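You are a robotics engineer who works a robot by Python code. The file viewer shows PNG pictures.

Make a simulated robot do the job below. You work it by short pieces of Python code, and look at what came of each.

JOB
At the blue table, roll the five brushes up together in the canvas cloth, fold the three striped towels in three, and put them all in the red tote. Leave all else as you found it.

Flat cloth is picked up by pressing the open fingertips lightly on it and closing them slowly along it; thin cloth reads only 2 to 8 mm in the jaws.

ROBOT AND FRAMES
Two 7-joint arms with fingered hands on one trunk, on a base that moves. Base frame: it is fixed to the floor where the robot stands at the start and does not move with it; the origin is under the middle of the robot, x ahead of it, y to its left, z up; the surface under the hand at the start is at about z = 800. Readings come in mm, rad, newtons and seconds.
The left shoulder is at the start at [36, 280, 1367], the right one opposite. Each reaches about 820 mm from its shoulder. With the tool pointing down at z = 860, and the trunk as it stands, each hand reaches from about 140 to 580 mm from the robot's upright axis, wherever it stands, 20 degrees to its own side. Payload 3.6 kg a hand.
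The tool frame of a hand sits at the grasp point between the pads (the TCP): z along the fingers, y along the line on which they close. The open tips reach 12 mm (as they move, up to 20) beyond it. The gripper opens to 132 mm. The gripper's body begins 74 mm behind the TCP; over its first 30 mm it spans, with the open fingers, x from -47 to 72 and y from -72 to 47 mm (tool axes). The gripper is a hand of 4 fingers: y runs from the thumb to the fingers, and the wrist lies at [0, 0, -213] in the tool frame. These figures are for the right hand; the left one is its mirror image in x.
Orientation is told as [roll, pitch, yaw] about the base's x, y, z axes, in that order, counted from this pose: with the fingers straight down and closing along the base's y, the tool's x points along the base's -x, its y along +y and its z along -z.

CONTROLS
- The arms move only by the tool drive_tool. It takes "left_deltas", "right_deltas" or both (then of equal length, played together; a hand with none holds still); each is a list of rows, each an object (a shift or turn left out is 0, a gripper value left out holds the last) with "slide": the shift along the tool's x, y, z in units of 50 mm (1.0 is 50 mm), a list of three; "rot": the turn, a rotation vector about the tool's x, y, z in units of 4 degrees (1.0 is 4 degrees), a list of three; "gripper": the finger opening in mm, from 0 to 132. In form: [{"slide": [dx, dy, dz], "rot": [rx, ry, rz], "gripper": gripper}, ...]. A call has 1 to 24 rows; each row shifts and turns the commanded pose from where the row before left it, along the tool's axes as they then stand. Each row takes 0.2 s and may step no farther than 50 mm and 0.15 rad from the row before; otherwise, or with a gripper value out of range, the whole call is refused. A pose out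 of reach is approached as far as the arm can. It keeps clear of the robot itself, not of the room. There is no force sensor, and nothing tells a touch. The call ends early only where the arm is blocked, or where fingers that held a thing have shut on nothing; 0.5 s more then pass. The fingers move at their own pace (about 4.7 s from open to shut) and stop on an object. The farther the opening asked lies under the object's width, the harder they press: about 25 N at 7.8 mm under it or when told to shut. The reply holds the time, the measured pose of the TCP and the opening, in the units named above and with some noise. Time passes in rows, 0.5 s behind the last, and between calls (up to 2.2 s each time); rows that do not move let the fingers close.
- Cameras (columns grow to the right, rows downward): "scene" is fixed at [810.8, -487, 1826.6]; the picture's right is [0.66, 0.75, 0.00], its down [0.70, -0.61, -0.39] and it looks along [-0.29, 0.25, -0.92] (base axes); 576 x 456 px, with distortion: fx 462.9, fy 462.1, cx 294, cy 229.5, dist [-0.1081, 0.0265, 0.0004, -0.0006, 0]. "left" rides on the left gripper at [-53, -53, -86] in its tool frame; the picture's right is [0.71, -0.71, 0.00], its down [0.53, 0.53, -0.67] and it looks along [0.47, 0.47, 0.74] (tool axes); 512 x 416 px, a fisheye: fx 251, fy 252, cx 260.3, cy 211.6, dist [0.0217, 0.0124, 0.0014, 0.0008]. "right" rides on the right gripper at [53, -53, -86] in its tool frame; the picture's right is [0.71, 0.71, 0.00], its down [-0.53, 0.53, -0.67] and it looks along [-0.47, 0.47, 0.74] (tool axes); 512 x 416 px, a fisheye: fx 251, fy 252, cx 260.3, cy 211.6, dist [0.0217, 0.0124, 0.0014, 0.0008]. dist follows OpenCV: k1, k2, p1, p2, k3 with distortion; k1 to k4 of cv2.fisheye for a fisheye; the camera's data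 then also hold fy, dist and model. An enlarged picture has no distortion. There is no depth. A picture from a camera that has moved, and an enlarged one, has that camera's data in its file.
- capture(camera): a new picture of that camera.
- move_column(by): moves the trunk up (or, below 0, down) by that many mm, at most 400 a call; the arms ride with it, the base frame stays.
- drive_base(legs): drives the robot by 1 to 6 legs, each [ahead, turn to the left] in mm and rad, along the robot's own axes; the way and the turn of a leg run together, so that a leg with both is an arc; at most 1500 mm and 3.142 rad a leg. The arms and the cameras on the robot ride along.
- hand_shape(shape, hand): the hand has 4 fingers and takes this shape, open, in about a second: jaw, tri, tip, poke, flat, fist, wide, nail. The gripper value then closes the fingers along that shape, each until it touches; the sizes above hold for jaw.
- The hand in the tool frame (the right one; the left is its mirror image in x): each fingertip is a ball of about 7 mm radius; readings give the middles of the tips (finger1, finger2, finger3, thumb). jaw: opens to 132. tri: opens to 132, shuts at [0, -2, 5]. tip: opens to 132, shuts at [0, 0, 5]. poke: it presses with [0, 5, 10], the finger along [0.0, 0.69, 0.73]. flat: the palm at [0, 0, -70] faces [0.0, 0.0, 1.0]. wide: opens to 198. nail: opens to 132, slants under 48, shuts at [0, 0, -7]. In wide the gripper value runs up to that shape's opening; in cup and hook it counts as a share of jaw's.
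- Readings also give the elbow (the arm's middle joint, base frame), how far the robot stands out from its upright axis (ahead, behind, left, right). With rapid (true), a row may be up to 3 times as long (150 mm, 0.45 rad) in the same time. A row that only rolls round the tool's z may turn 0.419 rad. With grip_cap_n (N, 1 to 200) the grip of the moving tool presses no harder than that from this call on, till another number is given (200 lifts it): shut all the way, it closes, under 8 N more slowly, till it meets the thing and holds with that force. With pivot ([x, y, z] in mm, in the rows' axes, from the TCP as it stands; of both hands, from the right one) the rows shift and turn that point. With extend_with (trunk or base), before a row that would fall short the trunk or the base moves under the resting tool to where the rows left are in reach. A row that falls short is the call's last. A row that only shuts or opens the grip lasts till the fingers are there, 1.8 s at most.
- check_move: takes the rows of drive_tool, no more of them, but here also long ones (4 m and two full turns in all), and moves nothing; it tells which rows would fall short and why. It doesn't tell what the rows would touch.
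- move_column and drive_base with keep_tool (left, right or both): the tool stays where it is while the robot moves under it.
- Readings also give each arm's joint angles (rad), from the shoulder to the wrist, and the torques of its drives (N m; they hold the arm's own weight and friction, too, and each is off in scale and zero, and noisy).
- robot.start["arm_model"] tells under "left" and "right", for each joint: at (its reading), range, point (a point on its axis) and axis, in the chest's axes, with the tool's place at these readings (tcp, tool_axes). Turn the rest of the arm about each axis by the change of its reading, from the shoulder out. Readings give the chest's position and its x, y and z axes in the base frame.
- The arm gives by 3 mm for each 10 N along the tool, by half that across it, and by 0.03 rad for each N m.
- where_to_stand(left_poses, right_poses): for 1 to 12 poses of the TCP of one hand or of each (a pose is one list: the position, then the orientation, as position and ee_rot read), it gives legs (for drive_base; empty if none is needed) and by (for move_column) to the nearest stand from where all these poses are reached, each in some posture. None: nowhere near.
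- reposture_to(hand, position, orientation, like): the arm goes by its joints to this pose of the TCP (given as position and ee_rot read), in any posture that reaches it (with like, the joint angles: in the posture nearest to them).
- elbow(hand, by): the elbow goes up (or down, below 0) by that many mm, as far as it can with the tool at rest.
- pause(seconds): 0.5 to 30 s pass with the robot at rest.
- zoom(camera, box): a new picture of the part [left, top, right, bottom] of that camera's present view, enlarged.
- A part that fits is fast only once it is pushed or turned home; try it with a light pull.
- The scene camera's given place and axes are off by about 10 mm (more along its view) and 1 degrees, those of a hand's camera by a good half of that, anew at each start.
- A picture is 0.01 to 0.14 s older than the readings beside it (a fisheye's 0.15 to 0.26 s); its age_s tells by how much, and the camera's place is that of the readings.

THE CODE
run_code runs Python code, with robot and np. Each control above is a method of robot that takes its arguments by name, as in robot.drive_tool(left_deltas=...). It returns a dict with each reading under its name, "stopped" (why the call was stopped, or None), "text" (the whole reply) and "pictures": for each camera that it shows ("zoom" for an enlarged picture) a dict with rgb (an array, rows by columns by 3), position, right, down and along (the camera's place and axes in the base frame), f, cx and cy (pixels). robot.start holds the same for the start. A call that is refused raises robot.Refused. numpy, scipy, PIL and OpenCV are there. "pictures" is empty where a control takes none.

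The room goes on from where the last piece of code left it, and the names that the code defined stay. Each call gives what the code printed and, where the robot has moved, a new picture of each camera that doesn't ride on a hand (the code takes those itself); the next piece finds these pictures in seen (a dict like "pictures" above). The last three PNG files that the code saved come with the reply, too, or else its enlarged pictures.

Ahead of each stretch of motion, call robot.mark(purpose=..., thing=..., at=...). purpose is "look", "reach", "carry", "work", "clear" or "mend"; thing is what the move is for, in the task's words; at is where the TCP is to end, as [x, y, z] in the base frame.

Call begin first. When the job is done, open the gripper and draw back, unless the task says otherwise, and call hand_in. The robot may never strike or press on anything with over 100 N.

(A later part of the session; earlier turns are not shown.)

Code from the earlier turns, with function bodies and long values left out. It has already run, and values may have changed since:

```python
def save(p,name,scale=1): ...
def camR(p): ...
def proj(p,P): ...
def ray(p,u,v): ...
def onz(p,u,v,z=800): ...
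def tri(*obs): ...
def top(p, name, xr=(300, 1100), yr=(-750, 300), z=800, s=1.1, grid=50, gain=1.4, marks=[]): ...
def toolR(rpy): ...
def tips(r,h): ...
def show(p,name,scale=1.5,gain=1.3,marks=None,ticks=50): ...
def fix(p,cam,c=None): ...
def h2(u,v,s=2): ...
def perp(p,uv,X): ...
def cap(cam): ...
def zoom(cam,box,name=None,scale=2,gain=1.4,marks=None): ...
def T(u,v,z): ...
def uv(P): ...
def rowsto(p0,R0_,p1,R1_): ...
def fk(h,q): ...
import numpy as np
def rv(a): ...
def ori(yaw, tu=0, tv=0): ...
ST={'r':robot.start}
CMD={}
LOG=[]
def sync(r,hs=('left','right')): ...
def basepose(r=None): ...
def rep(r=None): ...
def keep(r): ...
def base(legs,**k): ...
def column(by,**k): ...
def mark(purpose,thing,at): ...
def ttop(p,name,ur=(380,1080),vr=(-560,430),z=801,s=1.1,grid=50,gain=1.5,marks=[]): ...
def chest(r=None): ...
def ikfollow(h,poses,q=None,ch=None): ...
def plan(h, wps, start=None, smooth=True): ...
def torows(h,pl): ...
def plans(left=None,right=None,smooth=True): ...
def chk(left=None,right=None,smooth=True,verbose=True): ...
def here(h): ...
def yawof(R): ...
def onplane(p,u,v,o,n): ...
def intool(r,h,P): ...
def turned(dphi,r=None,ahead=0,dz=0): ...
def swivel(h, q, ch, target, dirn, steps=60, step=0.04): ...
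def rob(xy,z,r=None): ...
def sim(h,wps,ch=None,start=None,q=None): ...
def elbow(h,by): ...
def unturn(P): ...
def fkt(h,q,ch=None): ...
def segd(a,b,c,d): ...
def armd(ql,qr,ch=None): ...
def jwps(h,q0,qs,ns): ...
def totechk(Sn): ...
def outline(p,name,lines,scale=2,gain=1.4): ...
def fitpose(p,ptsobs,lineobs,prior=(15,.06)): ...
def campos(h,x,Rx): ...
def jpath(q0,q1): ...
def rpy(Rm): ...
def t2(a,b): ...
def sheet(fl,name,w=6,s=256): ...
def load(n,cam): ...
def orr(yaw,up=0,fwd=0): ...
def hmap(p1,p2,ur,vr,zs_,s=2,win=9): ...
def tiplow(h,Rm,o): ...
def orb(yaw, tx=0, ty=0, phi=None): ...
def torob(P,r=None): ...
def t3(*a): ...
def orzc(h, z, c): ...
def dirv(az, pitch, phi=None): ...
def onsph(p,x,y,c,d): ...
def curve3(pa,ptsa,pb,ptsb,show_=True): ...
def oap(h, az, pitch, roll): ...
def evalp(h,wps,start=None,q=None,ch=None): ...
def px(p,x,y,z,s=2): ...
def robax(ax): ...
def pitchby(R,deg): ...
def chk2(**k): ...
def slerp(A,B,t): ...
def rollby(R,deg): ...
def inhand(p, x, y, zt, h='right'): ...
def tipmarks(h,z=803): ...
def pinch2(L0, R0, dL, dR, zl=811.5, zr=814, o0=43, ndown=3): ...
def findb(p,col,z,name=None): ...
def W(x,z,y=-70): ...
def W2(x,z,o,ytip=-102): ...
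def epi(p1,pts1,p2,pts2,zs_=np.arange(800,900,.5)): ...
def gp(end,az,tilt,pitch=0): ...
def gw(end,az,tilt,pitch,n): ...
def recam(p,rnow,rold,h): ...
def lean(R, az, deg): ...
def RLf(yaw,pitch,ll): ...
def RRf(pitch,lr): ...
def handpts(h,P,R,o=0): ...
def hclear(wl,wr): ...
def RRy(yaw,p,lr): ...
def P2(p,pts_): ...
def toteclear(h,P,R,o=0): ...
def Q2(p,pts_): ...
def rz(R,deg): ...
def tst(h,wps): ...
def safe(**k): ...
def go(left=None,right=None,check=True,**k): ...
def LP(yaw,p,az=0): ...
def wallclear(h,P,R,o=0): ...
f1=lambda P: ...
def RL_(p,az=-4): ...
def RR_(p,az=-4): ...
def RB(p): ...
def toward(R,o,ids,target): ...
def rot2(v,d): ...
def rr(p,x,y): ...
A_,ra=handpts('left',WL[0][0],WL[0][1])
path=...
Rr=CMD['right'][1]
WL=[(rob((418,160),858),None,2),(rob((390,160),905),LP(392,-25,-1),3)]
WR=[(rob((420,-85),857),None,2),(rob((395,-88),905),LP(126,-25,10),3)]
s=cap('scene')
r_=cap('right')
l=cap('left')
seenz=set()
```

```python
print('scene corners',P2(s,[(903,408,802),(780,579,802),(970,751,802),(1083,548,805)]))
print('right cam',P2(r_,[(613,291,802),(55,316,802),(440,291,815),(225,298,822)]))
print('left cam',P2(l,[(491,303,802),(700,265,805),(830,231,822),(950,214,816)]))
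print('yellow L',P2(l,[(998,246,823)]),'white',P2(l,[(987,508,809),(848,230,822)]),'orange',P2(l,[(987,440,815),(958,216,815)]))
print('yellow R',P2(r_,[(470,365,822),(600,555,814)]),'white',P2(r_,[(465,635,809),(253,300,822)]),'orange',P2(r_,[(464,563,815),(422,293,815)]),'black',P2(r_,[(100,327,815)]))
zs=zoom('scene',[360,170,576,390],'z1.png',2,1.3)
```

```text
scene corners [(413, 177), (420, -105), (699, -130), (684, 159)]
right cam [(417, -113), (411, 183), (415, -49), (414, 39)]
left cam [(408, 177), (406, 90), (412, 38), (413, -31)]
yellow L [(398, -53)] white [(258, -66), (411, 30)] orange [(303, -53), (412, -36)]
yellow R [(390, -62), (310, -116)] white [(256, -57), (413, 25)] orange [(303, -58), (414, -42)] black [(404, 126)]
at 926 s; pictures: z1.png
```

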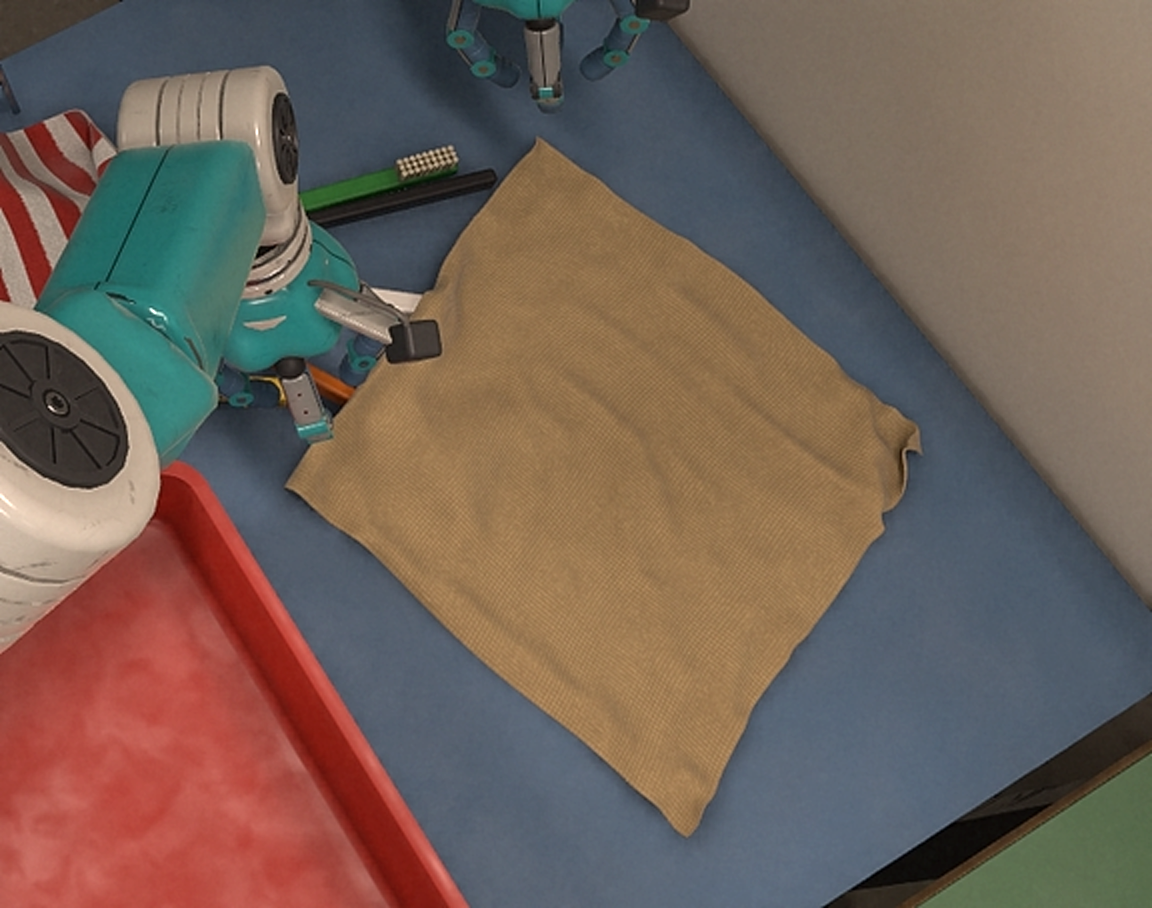

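```python
print([(j['range']) for j in robot.start['arm_model']['right']['joints']] if 'joints' in robot.start['arm_model']['right'] else robot.start['arm_model']['right'].keys())
ya=np.radians(36.5);yd=np.array([np.cos(ya),np.sin(ya)]);y0=np.array([246,-171.])
for s_ in (103,115):
  for ln in (0,6,10):
    R=lean(orb(351.5),126.5,ln);p=y0+s_*yd
    print(s_,ln,np.round(p),toteclear('left',rob(p,816),R,36),wallclear('left',rob(p,816),R,36))
R=lean(orb(351.5),126.5,8);p=y0+108*yd
WL=[(rob((370,60),905),LP(378,-18,-12),4),(rob(p+np.array([-6,8]),885),R,6,36)]
WR=[(rob((450,-115),950),LP(150,-18,10),4),(rob((505,-135),965),LP(180,-14,15),6,36)]
tst('left',WL);tst('left',WL+[(rob(p,816),R,3)]);tst('right',WR)
print(hclear(WL+[(rob(p,816),R)],WR+[WR[-1]]))
```

```text
dict_keys(['at', 'range', 'point', 'axis', 'slides', 'tcp', 'tool_axes'])
103 0 [ 329. -110.] -13 (357, 2)
103 6 [ 329. -110.] -6 (356, 0)
103 10 [ 329. -110.] -1 (352, -1)
115 0 [ 338. -103.] -13 (347, 2)
115 6 [ 338. -103.] -4 (345, 0)
115 10 [ 338. -103.] 1 (342, -1)
left q [ 0.35 -0.36 -0.71  1.44 -0.02 -1.77  2.31] elbow vmax 241 zmin 980 rob [ 131.  143. 1027.] err 0.0 ['left hand would fall short: row 8, 9, 10 (row 8: the arm would meet the other arm; short by 3.0 mm and 0.0 rad; the last pose is in reach with the trunk moved by -300.0 m']
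left q [ 0.36 -0.36 -0.71  1.19 -0.02 -1.53  2.31] elbow vmax 241 zmin 980 rob [ 133.  142. 1028.] err 0.0 ['left hand would fall short: row 8, 9, 10, 11, 12, 13 (row 8: the arm would meet the other arm; short by 26.0 mm and 0.052 rad; the last pose is in reach with the trunk mo']
right q [ 1.73  0.59 -2.09  1.62 -1.6   0.68 -0.44] elbow vmax -215 zmin 1294 rob [ 345. -334. 1364.] err 0.0 ['every row is in reach']
[69, 49, 70]
at 926 s; pictures: scene
```

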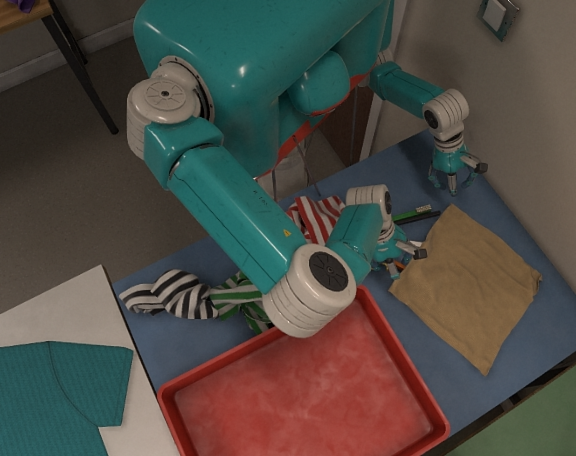

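```python
print(np.round(robot.start['arm_model']['right']['range'],2),np.round(robot.start['arm_model']['left']['range'],2))
for s_ in (100,110,120):
  for ln in (0,5,8):
    R=lean(orb(261.5),126.5,ln);p=y0+s_*yd
    print(s_,ln,np.round(p),toteclear('left',rob(p,816),R,34),toteclear('left',rob(p,850),R,34),wallclear('left',rob(p,816),R,34))
R=lean(orb(261.5),126.5,5);p=y0+108*yd
WL=[(rob((380,90),910),LP(352,-18,-12),5),(rob((350,-30),905),LP(305,-10,-25),6),(rob(p+np.array([-4,6]),885),R,5,34)]
WL2=WL+[(rob(p,816),R,3),(rob(p+np.array([-4,6]),880),R,3),(rob((360,60),900),LP(300,-10,-10),6),(rob((400,170),900),LP(315,-15,0),5),(rob((527,62),860),LP(315,-6,0),6),(rob((527,62),822),LP(315,-6,0),3)]
Q,E,e=evalp('left',WL2);print(np.round(Q[::3],2),np.round(E[::3,1]),e)
```

```text
[[-1.15  2.97]
 [-0.4   2.57]
 [-2.57  2.57]
 [ 0.03  2.51]
 [-2.86  2.86]
 [-2.01  2.01]
 [-3.    3.  ]] [[-1.15  2.97]
 [-0.4   2.57]
 [-2.57  2.57]
 [ 0.03  2.51]
 [-2.86  2.86]
 [-2.01  2.01]
 [-3.    3.  ]]
100 0 [ 326. -112.] 12 21 (360, 2)
100 5 [ 326. -112.] 20 23 (359, 1)
100 8 [ 326. -112.] 25 25 (358, 0)
110 0 [ 334. -106.] 13 16 (352, 2)
110 5 [ 334. -106.] 18 18 (350, 1)
110 8 [ 334. -106.] 20 20 (350, 0)
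120 0 [ 342. -100.] 10 10 (343, 2)
120 5 [ 342. -100.] 13 13 (342, 1)
120 8 [ 342. -100.] 14 14 (341, 0)
[[ 0.07  0.04 -0.44  2.07 -0.09 -1.72  2.38]
 [ 0.21  0.11 -0.58  2.01  0.06 -1.8   2.08]
 [ 0.36  0.12 -0.74  1.91  0.2  -1.83  1.79]
 [ 0.53  0.06 -0.89  1.75  0.34 -1.82  1.49]
 [ 0.64 -0.05 -0.97  1.57  0.44 -1.78  1.3 ]
 [ 0.71 -0.14 -1.01  1.39  0.51 -1.7   1.14]
 [ 0.67 -0.18 -1.07  1.14  0.48 -1.48  1.08]
 [ 0.7  -0.14 -1.02  1.37  0.51 -1.69  1.13]
 [ 0.6   0.02 -0.97  1.65  0.43 -1.8   1.33]
 [ 0.48  0.22 -0.85  1.88  0.4  -1.85  1.44]
 [ 0.38  0.37 -0.68  1.96  0.39 -1.8   1.51]
 [ 0.38  0.36 -0.61  1.91  0.37 -1.79  1.59]
 [ 0.67  0.14 -0.61  1.34  0.4  -1.65  1.54]
 [ 0.83  0.02 -0.6   0.91  0.44 -1.47  1.46]] [255. 285. 294. 281. 251. 225. 210. 225. 271. 330. 369. 369. 319. 284.] 0.03748083261350704
at 926 s; pictures: none, as the robot has not moved
```

```python
base_=WL+[(rob(p,816),R,3),(rob(p+np.array([-4,6]),880),R,3)]
for pk,Rk in (((360,190,900),LP(290,-20,25)),((380,200,890),LP(280,-25,35)),((340,190,890),LP(320,-20,25)),((400,200,890),LP(275,-30,40)),((360,200,880),LP(345,-15,15))):
    W=base_+[(rob((345,40),895),slerp(R,Rk,.5),5),(rob(pk[:2],pk[2]),Rk,6)]
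    Q,E,e=evalp('left',W);W2=W+[(rob((470,120),880),slerp(Rk,LP(315,-6,0),.5),4),(rob((527,62),850),LP(315,-6,0),4),(rob((527,62),822),LP(315,-6,0),3)]
    Q2_,E2,e2=evalp('left',W2)
    print(pk,np.round(Q[-1],2),round(E[len(E)-11:,1].max()),round(E2[len(E):,1].max()),round(e2,1),np.round(Q2_[-1],2))
```

```text
(360, 190, 900) [ 0.29  0.45 -0.75  2.11  0.2  -1.88  1.69] 383 378 0.0 [ 0.84 -0.01 -0.61  0.79  0.44 -1.37  1.44]
(380, 200, 890) [ 0.34  0.45 -0.81  2.02  0.12 -1.87  1.71] 386 381 0.0 [ 0.84 -0.01 -0.62  0.79  0.44 -1.37  1.45]
(340, 190, 890) [ 0.13  0.33 -0.66  2.14  0.02 -1.89  2.04] 338 340 0.0 [ 0.83 -0.01 -0.6   0.79  0.42 -1.37  1.44]
(400, 200, 890) [ 0.41  0.43 -0.87  1.94  0.06 -1.89  1.73] 384 379 0.1 [ 0.84 -0.01 -0.62  0.79  0.45 -1.37  1.45]
(360, 200, 880) [ 0.1   0.25 -0.48  2.06  0.09 -1.84  2.14] 318 325 0.0 [ 0.83 -0.02 -0.59  0.79  0.41 -1.38  1.43]
at 926 s; pictures: none, as the robot has not moved
```

```python
R=lean(orb(261.5),126.5,5);p=y0+108*yd
WL=[(rob((380,90),910),LP(352,-18,-12),5),(rob((350,-30),905),LP(305,-10,-25),6),(rob(p+np.array([-3,4]),875),R,5,34)]
WR=[(rob((455,-112),950),LP(150,-18,10),5),(rob((500,-125),965),LP(185,-14,15),6),(rob((505,-120),965),LP(205,-14,15),5,34)]
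print(chk2(left=WL,right=WR),hclear(WL,WR),[toteclear('right',w[0],w[1],34) for w in WR],[toteclear('left',w[0],w[1],34) for w in WL])
mark('reach','yellow brush',rob(p,816))
go(left=WL,right=WR)
l=cap('left');show(l,'l.png',2,1.3,marks=tipmarks('left',812))
s=cap('scene');show(s,'s.png',2)
```

```text
['every row is in reach'] [84, 81, 57] [58, 78, 77] [186, 74, 26]
Traceback (most recent call last):
  File "code400", line 7, in <module>
    go(left=WL,right=WR)
    ~~^^^^^^^^^^^^^^^^^^
  File "code304", line 8, in go
    r=go1(left=left,right=right,**k)
  File "code122", line 9, in go
    assert max(np.linalg.norm(d['slide']) for d in rows)<=lim and max(np.linalg.norm(d['rot'])*np.radians(4) for d in rows)<=.15*lim,'row too long '+h
           ^^^^^^^^^^^^^^^^^^^^^^^^^^^^^^^^^^^^^^^^^^^^^^^^^^^^^^^^^^^^^^^^^^^^^^^^^^^^^^^^^^^^^^^^^^^^^^^^^^^^^^^^^^^^^^^^^^^^^^^^^
AssertionError: row too long left
at 926 s; pictures: scene
```

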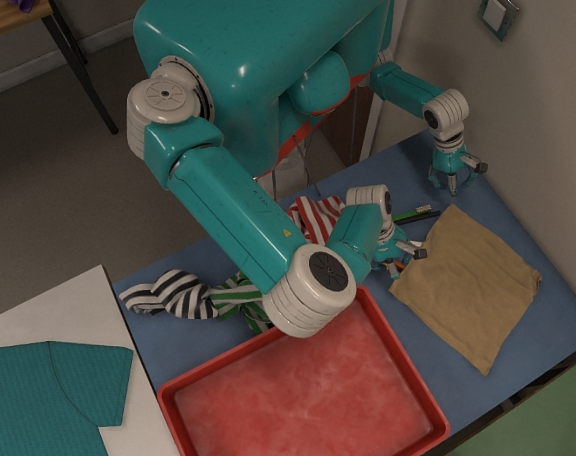

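```python
WL=[(rob((380,90),910),LP(362,-18,-12),6),(rob((350,-30),905),LP(320,-10,-22),7),(rob(p+np.array([-3,4]),875),R,7,34)]
WR=[(rob((455,-112),950),LP(150,-18,10),6),(rob((500,-125),965),LP(185,-14,15),7),(rob((505,-120),965),LP(205,-14,15),7,34)]
print(chk2(left=WL,right=WR),hclear(WL,WR),[toteclear('left',w[0],w[1],34) for w in WL])
mark('reach','yellow brush',rob(p,816))
go(left=WL,right=WR)
l=cap('left');show(l,'l.png',2,1.3,marks=tipmarks('left',812))
s=cap('scene');show(s,'s.png',2)
```

```text
['every row is in reach'] [84, 80, 57] [184, 81, 26]
t 930.4 stopped None base [312.2 -30.   21.5] chest [ 317.  -33. 1289.] out [540.0, 260.0, 350.0, 390.0]
  left [654.7  -4.8 874.6] err [-2.1  0.1 -0.4] 0.011 open 33.5 elbow [ 462.  233. 1068.] q [ 0.75 -0.11 -1.08  1.36  0.59 -1.64  1.18]
  right [825.   45.4 964.1] err [-1.1  2.4 -0.9] 0.007 open 33.5 elbow [ 755. -206. 1359.] q [ 1.72  0.56 -2.05  1.6  -1.61  0.72 -0.84]
at 930 s; pictures: scene, l.png, s.png
```

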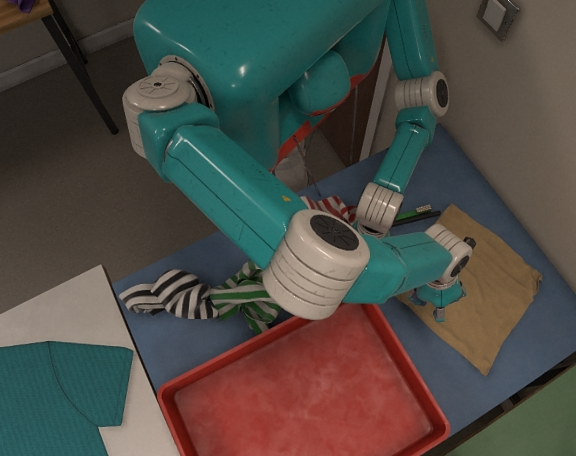

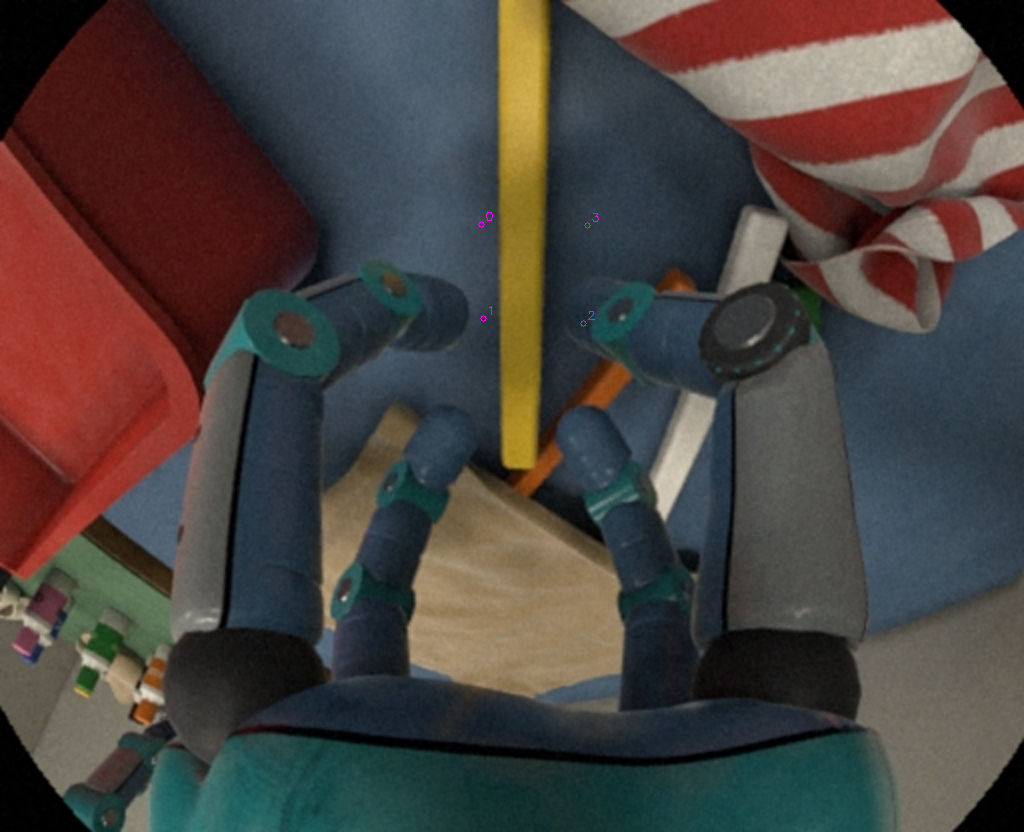

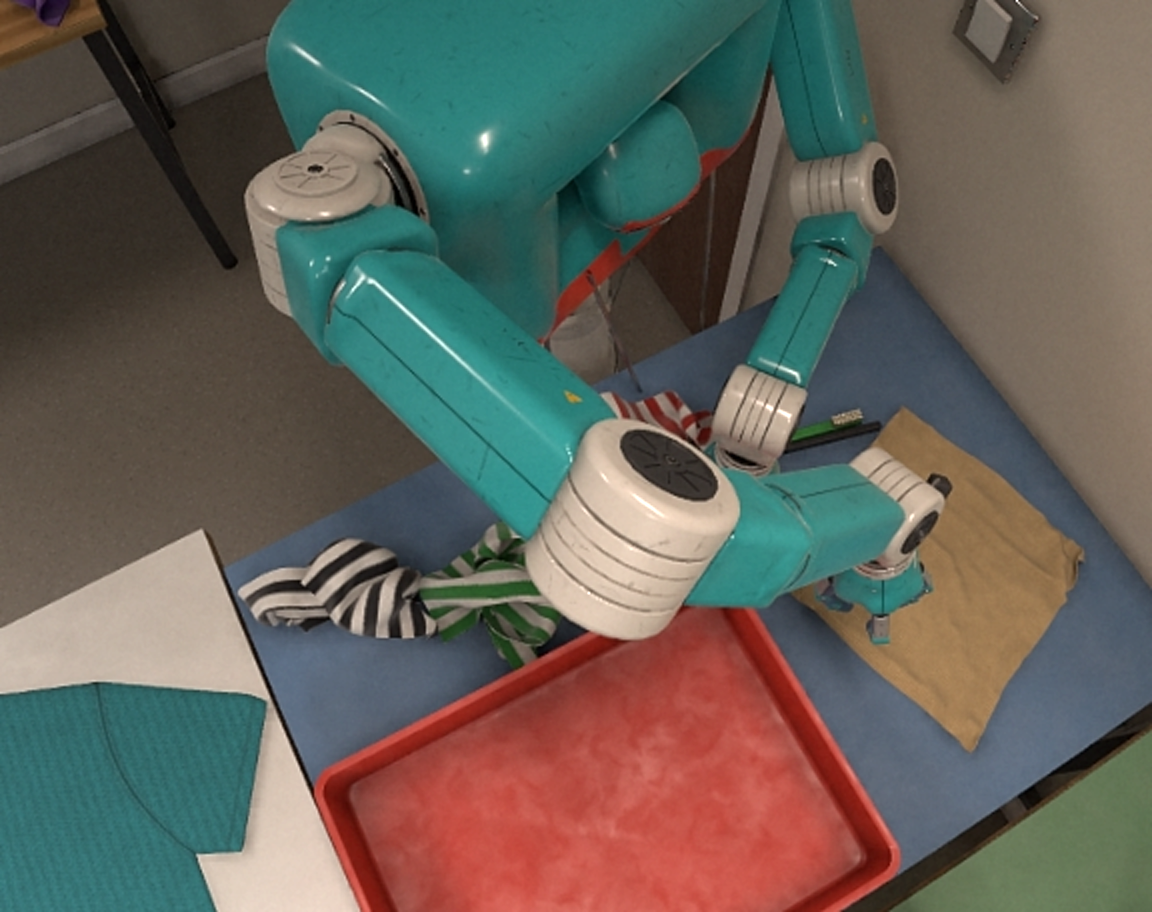

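```python
def R2(p,pts): return [np.round(torob(px(p,x,y,z))[:2],1) for x,y,z in pts]
a=R2(l,[(519,467,823),(521,300,818),(523,150,815.5),(525,20,813)]);print(a)
dd=a[0]-a[-1];print(np.degrees(np.arctan2(dd[1],dd[0])),p,torob(np.array(ST['r']['left_position'])))
print(R2(l,[(677,273,815),(520,488,815)]),R2(l,[(765,212,810),(660,490,820)]),R2(l,[(397,404,802)]))
```

```text
[array([392.3, -59.8]), array([ 335.4, -100.7]), array([ 297.4, -127.9]), array([ 268. , -148.9])]
35.63349004298788 [ 332.817 -106.759] [ 327.956 -101.871  874.6  ]
[array([297.7, -68.3]), array([410. , -47.3])] [array([264.7, -60. ]), array([367.5,  -4.8])] [array([ 415. , -110.1])]
at 930 s; pictures: none, as the robot has not moved
```

```python
R=lean(orb(260.8),126,4);p=np.array([328.5,-107.3])
print(toteclear('left',rob(p,817),R,34))
go(left=[(rob(p,835),R,2),(rob(p,817),R,2)])
go(left=[(None,None,1,0)],grip_cap_n=9,check=False)
mark('carry','yellow brush',rob((360,200),885))
go(left=[(rob(p+np.array([-3,3]),845),R,3)])
l=cap('left');show(l,'l.png',2,1.3)
print(ST['r']['left_fingertips'])
```

```text
21
t 931.8 stopped None base [312.2 -30.   21.5] chest [ 317.  -33. 1289.] out [540.0, 260.0, 360.0, 390.0]
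  left [655.6  -9.7 816.8] err [-1.6 -0.1 -0.2] 0.007 open 33.5 elbow [ 472.  227. 1080.] q [ 0.82 -0.13 -1.26  1.15  0.7  -1.42  1.21]
  right [824.9  44.7 963.9] err [-1.3  1.6 -1.1] 0.009 open 33.5 elbow [ 755. -206. 1359.] q [ 1.72  0.56 -2.06  1.6  -1.62  0.72 -0.84]
t 933.0 stopped None base [312.2 -30.   21.5] chest [ 317.  -33. 1289.] out [540.0, 260.0, 360.0, 390.0]
  left [655.6  -9.7 816.7] err [-1.6  0.  -0.3] 0.008 open 21.1 elbow [ 472.  227. 1080.] q [ 0.82 -0.13 -1.25  1.15  0.7  -1.42  1.21]
  right [825.   44.5 963.9] err [-1.1  1.4 -1.1] 0.009 open 33.5 elbow [ 755. -206. 1359.] q [ 1.72  0.56 -2.06  1.6  -1.62  0.72 -0.84]
t 934.0 stopped None base [312.2 -30.   21.5] chest [ 317.  -33. 1289.] out [540.0, 260.0, 350.0, 390.0]
  left [651.4  -6.7 844.8] err [-1.9  1.3 -0.2] 0.006 open 21.2 elbow [ 476.  239. 1083.] q [ 0.84 -0.09 -1.23  1.27  0.71 -1.5   1.25]
  right [825.   44.6 963.9] err [-1.1  1.5 -1.1] 0.009 open 33.5 elbow [ 755. -206. 1359.] q [ 1.72  0.56 -2.06  1.6  -1.62  0.72 -0.84]
[[-15.8, 0.8, 4.9], [0.3, 15.6, 4.9], [16.0, 0.5, 5.0], [-0.6, -16.0, 3.7]]
at 934 s; pictures: scene, l.png
```

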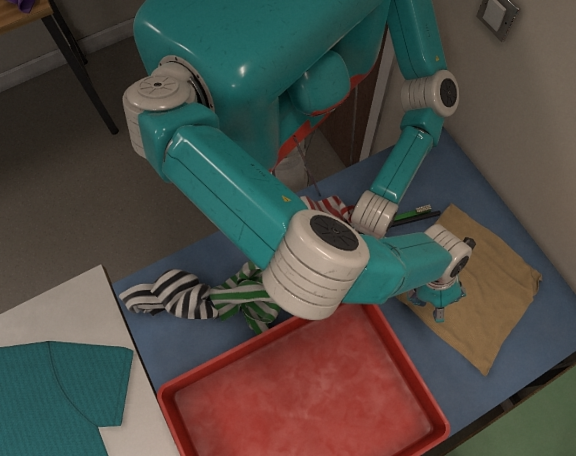

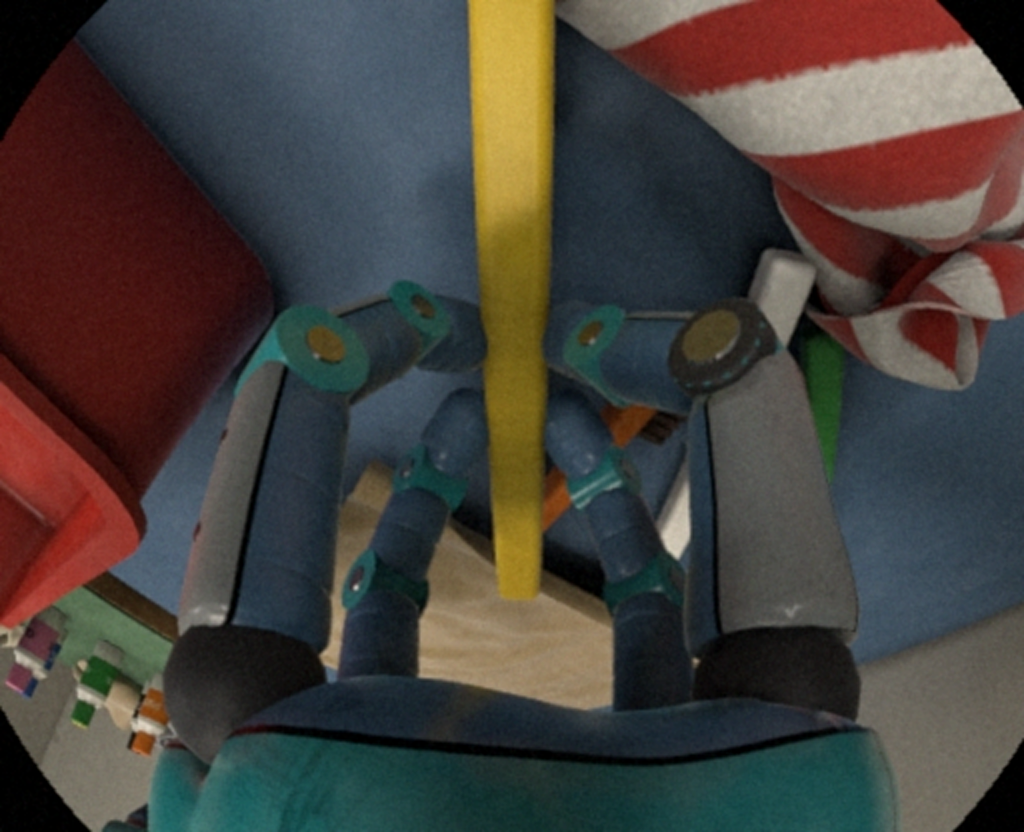

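```python
WL=[(rob((325,-70),900),LP(275,-6,-10),4),(rob((340,70),905),LP(325,-12,0),7),(rob((355,205),900),LP(362,-15,12),7)]
WR=[(rob((503,-118),962),LP(207,-13,15),4),(rob((460,-90),935),LP(216,-8,12),7),(rob((380,-53),875),orb(234.5),7,34)]
print(chk2(left=WL,right=WR),hclear(WL,WR),[toteclear('right',w[0],w[1],34) for w in WR]);tst('left',WL)
mark('reach','orange brush',rob((380,-53),815))
go(left=WL,right=WR,vmax=320)
r_=cap('right');show(r_,'r.png',2,1.3,marks=tipmarks('right',809))
s=cap('scene');show(s,'s.png',2)
```

```text
['every row is in reach'] [66, 63, 100] [76, 64, 46]
left q [ 0.21  0.45 -0.6   2.14  0.29 -1.85  2.61] elbow vmax 380 zmin 1014 rob [ 115.  395. 1014.] err 0.0 ['every row is in reach']
Traceback (most recent call last):
  File "code404", line 6, in <module>
    go(left=WL,right=WR,vmax=320)
    ~~^^^^^^^^^^^^^^^^^^^^^^^^^^^
  File "code304", line 8, in go
    r=go1(left=left,right=right,**k)
  File "code122", line 6, in go
    assert m<=max(vmax,v0+1),'left elbow would reach v=%d'%m
           ^^^^^^^^^^^^^^^^^
AssertionError: left elbow would reach v=379
at 934 s; pictures: scene
```

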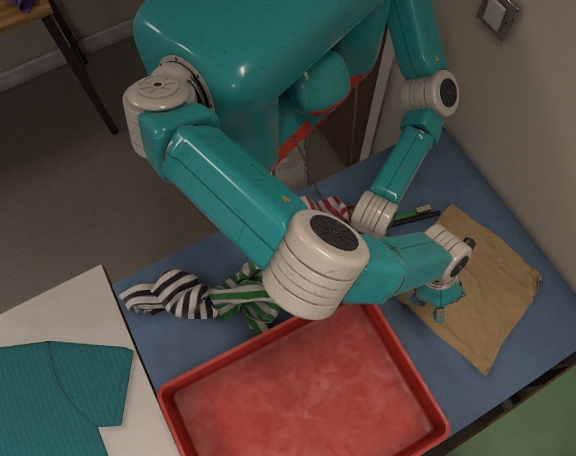

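```python
mark('carry','yellow brush',rob((355,205),900))
elbow('left',-55)
tst('left',WL)
```

```text
t 934.9 stopped None base [312.2 -30.   21.5] chest [ 317.  -33. 1288.] out [540.0, 260.0, 350.0, 390.0]
  left [651.6  -8.3 844.6] err [-1.7 -0.3 -0.4] 0.007 open 21.2 elbow [ 472.  235. 1077.] q [ 0.81 -0.1  -1.2   1.27  0.68 -1.52  1.23]
  right [824.9  44.6 964.1] err [-1.2  1.5 -0.9] 0.009 open 33.5 elbow [ 755. -207. 1359.] q [ 1.72  0.56 -2.05  1.6  -1.61  0.72 -0.84]
left q [ 0.18  0.4  -0.56  2.14  0.25 -1.87  2.55] elbow vmax 365 zmin 1005 rob [ 106.  383. 1005.] err 0.0 ['every row is in reach']
at 935 s; pictures: scene
```

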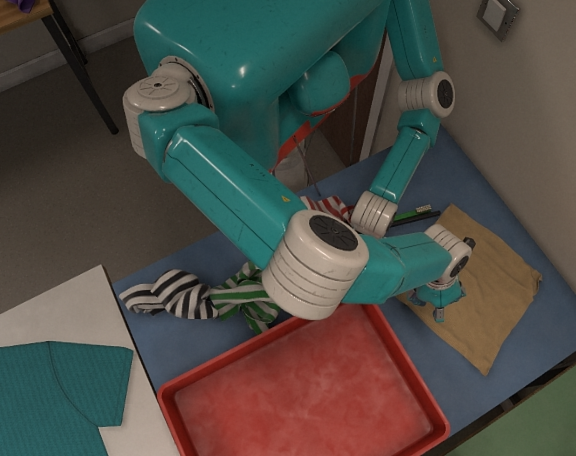

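```python
WL=[(rob((325,-70),900),LP(275,-6,-10),4),(rob((345,55),905),LP(330,-12,0),8)]
WR=[(rob((503,-118),962),LP(207,-13,15),4),(rob((470,-95),945),LP(214,-9,13),8)]
tst('left',WL)
go(left=WL,right=WR,vmax=320)
elbow('left',-45)
WL=[(rob((355,205),900),LP(362,-15,12),7)]
WR=[(rob((380,-53),875),orb(234.5),7,34)]
tst('left',WL)
```

```text
left q [ 0.48  0.21 -0.91  1.93  0.34 -1.89  2.19] elbow vmax 326 zmin 1023 rob [ 191.  307. 1023.] err 0.0 ['every row is in reach']
Traceback (most recent call last):
  File "code406", line 5, in <module>
    go(left=WL,right=WR,vmax=320)
    ~~^^^^^^^^^^^^^^^^^^^^^^^^^^^
  File "code304", line 8, in go
    r=go1(left=left,right=right,**k)
  File "code122", line 6, in go
    assert m<=max(vmax,v0+1),'left elbow would reach v=%d'%m
           ^^^^^^^^^^^^^^^^^
AssertionError: left elbow would reach v=325
at 935 s; pictures: scene
```

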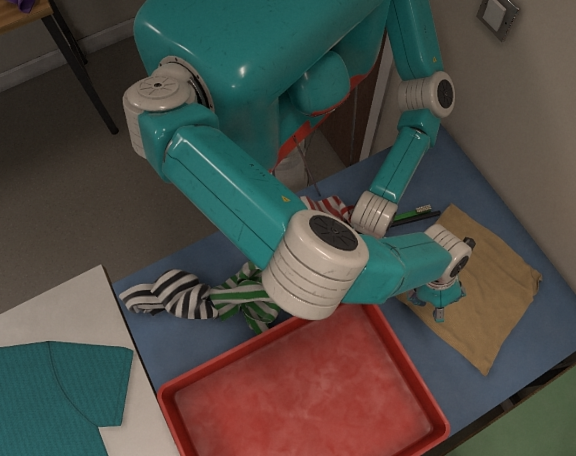

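```python
WL=[(rob((325,-70),900),LP(275,-6,-10),4),(rob((350,25),900),LP(328,-12,0),8)]
WR=[(rob((503,-118),962),LP(207,-13,15),4),(rob((480,-105),950),LP(214,-9,13),8)]
tst('left',WL);print(hclear(WL,WR))
go(left=WL,right=WR,vmax=320)
elbow('left',-45)
WL=[(rob((355,205),900),LP(362,-15,12),7)]
WR=[(rob((380,-53),875),orb(234.5),7,34)]
tst('left',WL)
```

```text
left q [ 0.52  0.14 -0.94  1.82  0.33 -1.87  2.18] elbow vmax 306 zmin 1027 rob [ 200.  282. 1027.] err 0.1 ['every row is in reach']
[66, 57]
t 937.7 stopped None base [312.2 -30.   21.5] chest [ 318.  -33. 1289.] out [520.0, 260.0, 350.0, 370.0]
  left [627.7 122.6 899.1] err [-1.1  1.2 -0.9] 0.005 open 21.2 elbow [ 392.  303. 1025.] q [ 0.51  0.14 -0.93  1.83  0.32 -1.88  2.16]
  right [796.   50.  948.9] err [-1.3  2.1 -1.1] 0.010 open 33.5 elbow [ 752. -190. 1347.] q [ 1.7   0.5  -2.03  1.57 -1.54  0.78 -0.99]
t 938.5 stopped None base [312.2 -30.   21.5] chest [ 317.  -33. 1289.] out [520.0, 260.0, 350.0, 370.0]
  left [628.2 121.1 900. ] err [-0.6 -0.2  0. ] 0.006 open 21.2 elbow [ 361.  252. 1003.] q [ 0.35 -0.01 -0.78  1.82  0.08 -1.92  1.91]
  right [796.3  49.9 949.6] err [-1.1  2.  -0.4] 0.010 open 33.5 elbow [ 753. -191. 1347.] q [ 1.7   0.5  -2.03  1.58 -1.53  0.78 -0.99]
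left q [ 0.05  0.14 -0.38  2.13  0.   -1.9   2.23] elbow vmax 284 zmin 982 rob [ 67. 311. 982.] err 0.0 ['every row is in reach']
at 939 s; pictures: scene
```

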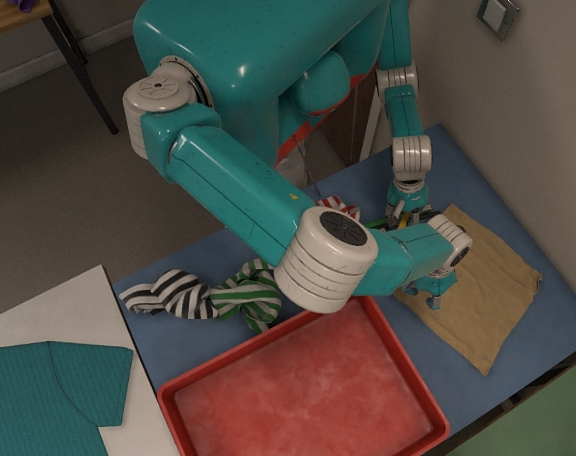

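```python
WL=[(rob((353,140),900),LP(350,-14,7),4),(rob((355,205),900),LP(362,-15,12),4)]
WR=[(rob((440,-85),920),LP(224,-5,7),4),(rob((380,-53),875),orb(234.5),4,34)]
print(hclear(WL,WR))
mark('reach','orange brush',rob((380,-53),815))
go(left=WL,right=WR)
r_=cap('right');show(r_,'r.png',2,1.3,marks=tipmarks('right',809))
s=cap('scene');show(s,'s.png',2)
```

```text
[55, 100]
t 940.6 stopped None base [312.2 -30.   21.5] chest [ 317.  -33. 1289.] out [430.0, 260.0, 370.0, 340.0]
  left [568.5 291.5 899.2] err [ 0.8  0.8 -0.8] 0.010 open 21.4 elbow [261. 281. 981.] q [ 0.05  0.13 -0.37  2.13 -0.01 -1.9   2.2 ]
  right [684.   62.3 874.7] err [-1.3  2.6 -0.3] 0.012 open 33.5 elbow [ 733. -137. 1294.] q [ 1.6   0.28 -2.06  1.57 -1.56  0.78 -0.92]
at 941 s; pictures: scene, r.png, s.png
```

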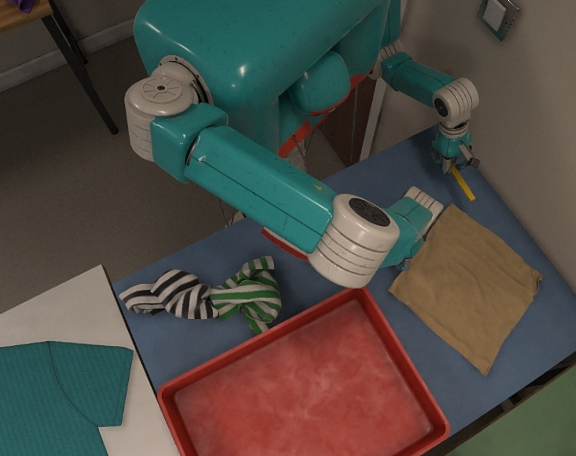

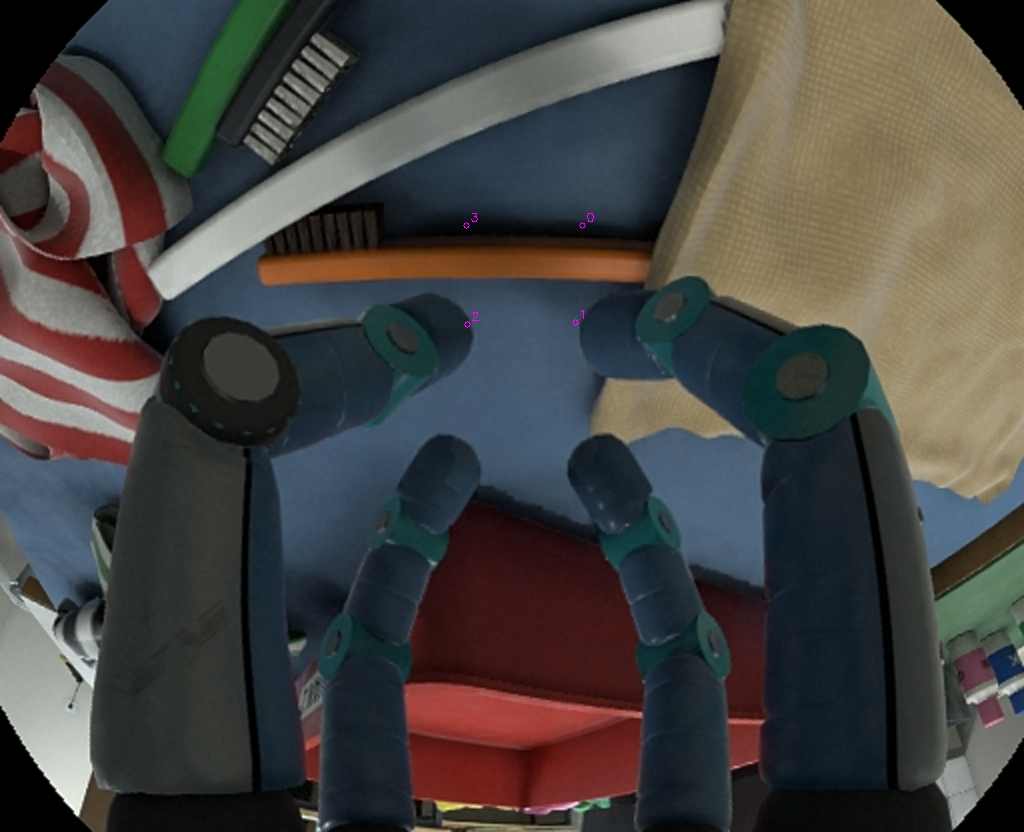

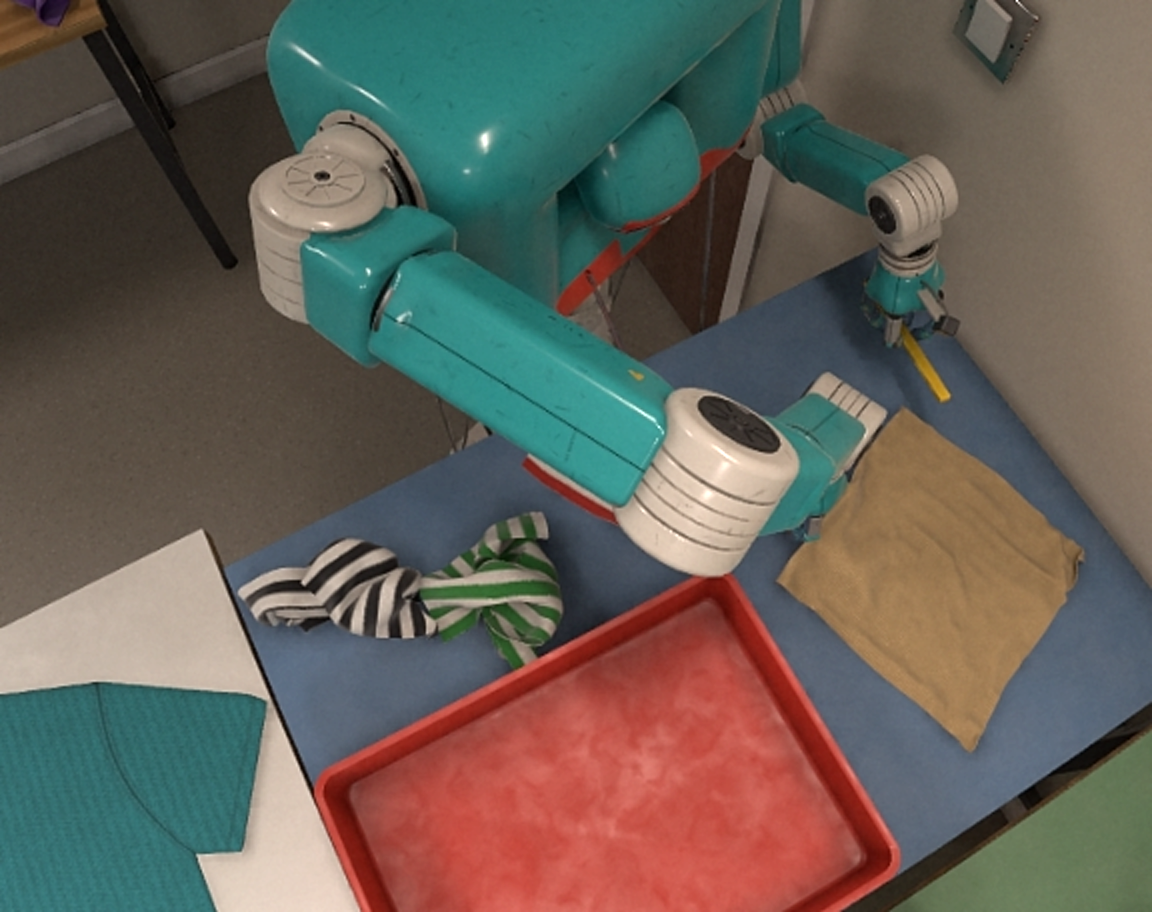

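```python
a=R2(r_,[(260,271,815.5),(460,264,815.5),(648,266,815.5)]);print(a)
dd=a[2]-a[0];print(np.degrees(np.arctan2(dd[1],dd[0])),torob(np.array(ST['r']['right_position'])))
print('white',R2(r_,[(158,283,810),(400,143,816),(720,22,822)]),'green end',R2(r_,[(177,166,810)]),'black end',R2(r_,[(228,140,815)]),'bristle end',R2(r_,[(381,225,814)]))
```

```text
[array([300.8, -54. ]), array([361.3, -45.8]), array([413.5, -37.1])]
8.52827956927138 [379.751 -50.075 874.7  ]
white [array([256.5, -63.4]), array([342.6, -13.6]), array([411. ,  30.7])] green end [array([272.6, -23. ])] black end [array([293.9, -14.5])] bristle end [array([338.2, -37.3])]
at 941 s; pictures: none, as the robot has not moved
```

```python
R=orb(233.5);p=np.array([379.3,-44.6])
mark('reach','orange brush',rob(p,815))
go(right=[(rob(p,838),R,2,30),(rob(p,815),R,2)])
go(right=[(None,None,1,0)],grip_cap_n=9,check=False)
Rt=lean(R,8.5,14);od=np.array([np.cos(np.radians(8.5)),np.sin(np.radians(8.5))])
W=[(rob(p+2*od,842),Rt,3),(rob(p-26*od,845),Rt,2),(rob(p-56*od,854),Rt,2),(rob(p-82*od,874),Rt,2)]
tst('right',W)
mark('carry','orange brush',rob((535,58),818))
go(right=W)
r_=cap('right');show(r_,'r.png',2,1.3)
l=cap('left');show(l,'l.png',2,1.3)
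```

```text
t 941.9 stopped None base [312.2 -30.   21.5] chest [ 317.  -33. 1289.] out [420.0, 260.0, 370.0, 350.0]
  left [568.3 291.2 899.2] err [ 0.7  0.6 -0.8] 0.012 open 21.4 elbow [262. 281. 981.] q [ 0.05  0.13 -0.37  2.13 -0.01 -1.9   2.2 ]
  right [679.7  70.2 816. ] err [-1.9  2.9  1. ] 0.008 open 29.0 elbow [ 720. -124. 1242.] q [ 1.46  0.17 -2.1   1.39 -1.59  0.75 -0.95]
t 943.4 stopped None base [312.2 -30.   21.5] chest [ 317.  -33. 1289.] out [420.0, 260.0, 370.0, 350.0]
  left [568.3 291.2 899.2] err [ 0.7  0.6 -0.8] 0.012 open 21.2 elbow [261. 281. 981.] q [ 0.05  0.13 -0.37  2.13 -0.01 -1.9   2.2 ]
  right [679.6  70.2 815.5] err [-2.   2.9  0.5] 0.008 open 13.3 elbow [ 719. -124. 1241.] q [ 1.46  0.17 -2.1   1.39 -1.59  0.75 -0.96]
right q [ 1.54  0.29 -2.02  1.66 -1.37  0.85 -1.  ] elbow vmax -130 zmin 1230 rob [ 352. -261. 1278.] err 0.0 ['every row is in reach']
t 945.7 stopped None base [312.2 -30.   21.5] chest [ 317.  -33. 1290.] out [420.0, 260.0, 370.0, 340.0]
  left [568.4 291.3 899.1] err [ 0.8  0.6 -0.9] 0.012 open 21.2 elbow [261. 280. 983.] q [ 0.05  0.13 -0.37  2.13 -0.01 -1.9   2.2 ]
  right [608.6  29.3 873.9] err [-1.9  3.  -0.1] 0.008 open 13.3 elbow [ 735. -144. 1278.] q [ 1.54  0.28 -2.01  1.66 -1.37  0.86 -1.  ]
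at 946 s; pictures: scene, r.png, l.png
```

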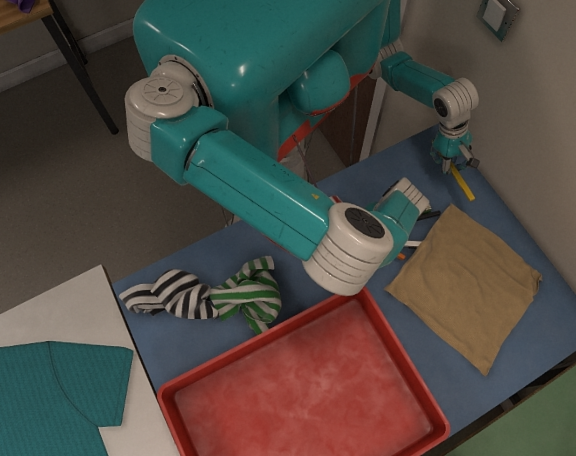

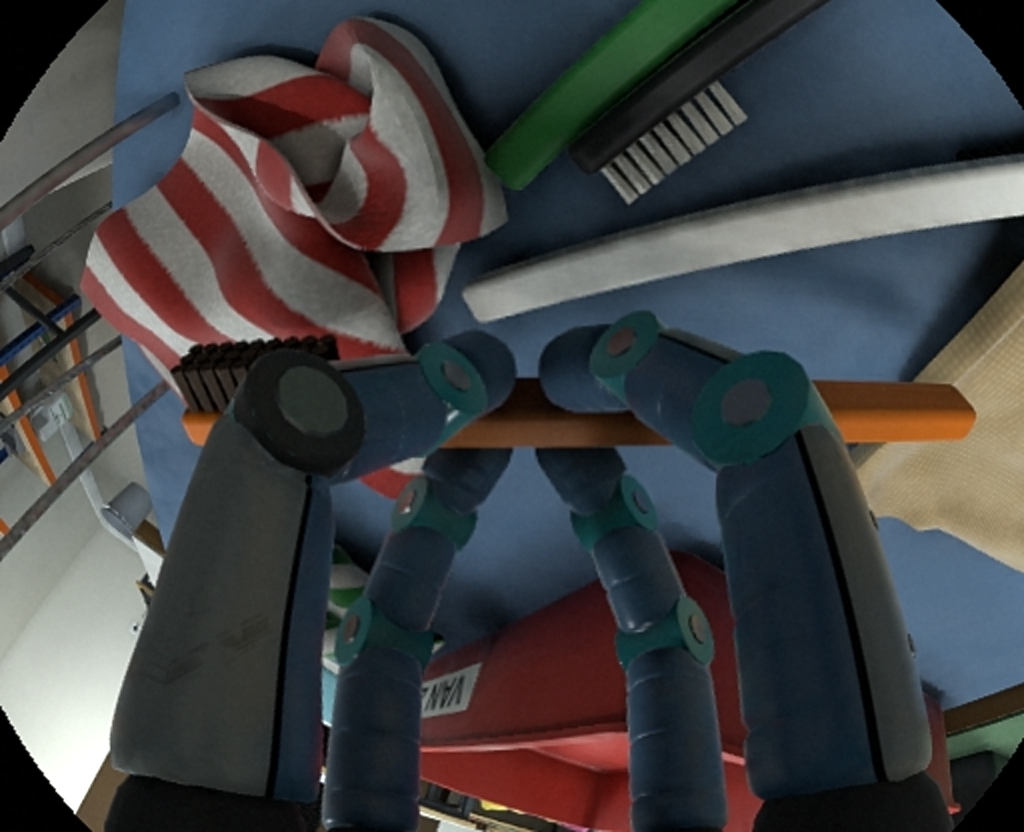

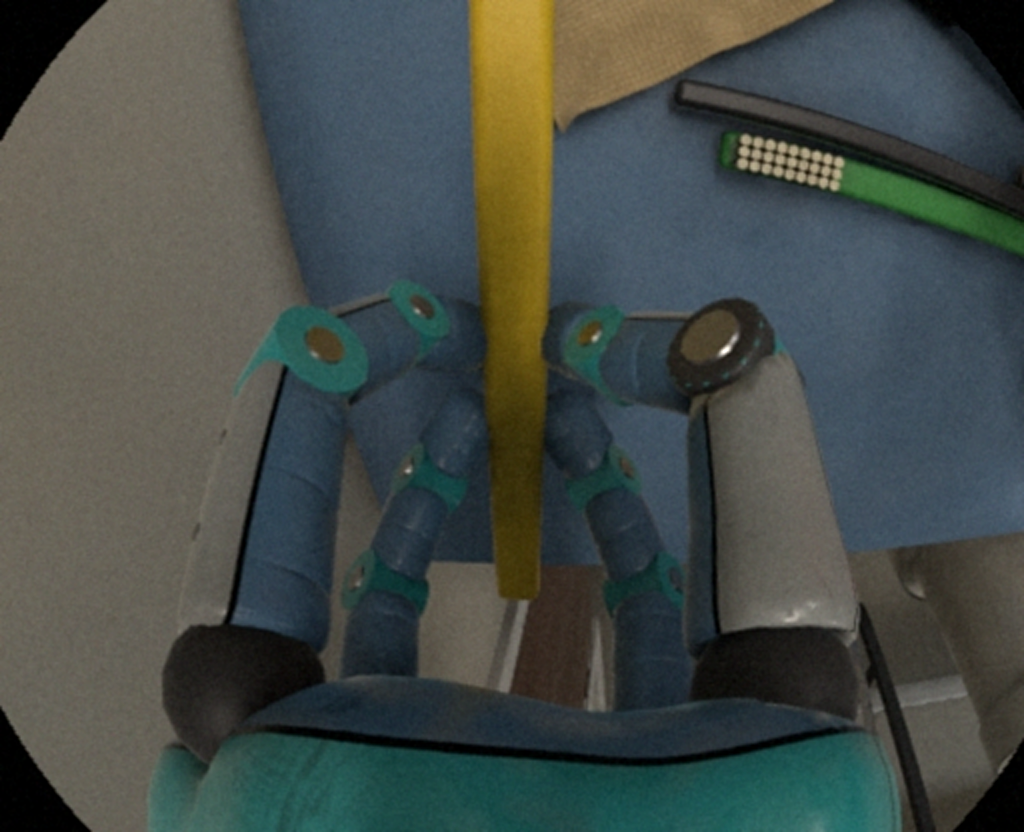

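```python
Rp=LP(135,-26,2.5)
W=[(rob((335,-10),888),lean(orb(207),-10,7),4),(rob((440,25),882),LP(162,-10,2),7),(rob((530,56),845),Rp,6)]
tst('right',W+[(rob((533,57),819),Rp,2)]);print(hclear([((uv(CMD['left'][0])),CMD['left'][1])]*3,W))
print(wallclear('right',rob((533,57),819),Rp,24))
go(right=W)
r_=cap('right');show(r_,'r.png',2,1.3)
s=cap('scene');show(s,'s.png',2)
```

```text
right q [ 1.3  -0.31 -2.2   0.39 -1.56  0.7   0.44] elbow vmax -44 zmin 1168 rob [ 270. -121. 1168.] err 0.1 ["right hand would fall short: row 18, 19 (row 18: the arm would meet the robot's body; short by 12.0 mm and 0.0 rad; the last pose is in reach with the trunk moved by -100"]
[60, 69, 44]
(139, 0)
t 950.2 stopped None base [312.2 -30.   21.5] chest [ 317.  -33. 1290.] out [580.0, 260.0, 370.0, 360.0]
  left [568.5 291.3 899.1] err [ 0.9  0.6 -0.9] 0.012 open 21.1 elbow [261. 281. 982.] q [ 0.05  0.13 -0.37  2.13 -0.01 -1.9   2.2 ]
  right [784.3 218.6 844.4] err [-0.7  2.6 -0.6] 0.009 open 13.7 elbow [ 644.  -74. 1162.] q [ 1.2  -0.14 -1.55  0.67 -2.26  0.97  0.51]
at 950 s; pictures: scene, r.png, s.png
```

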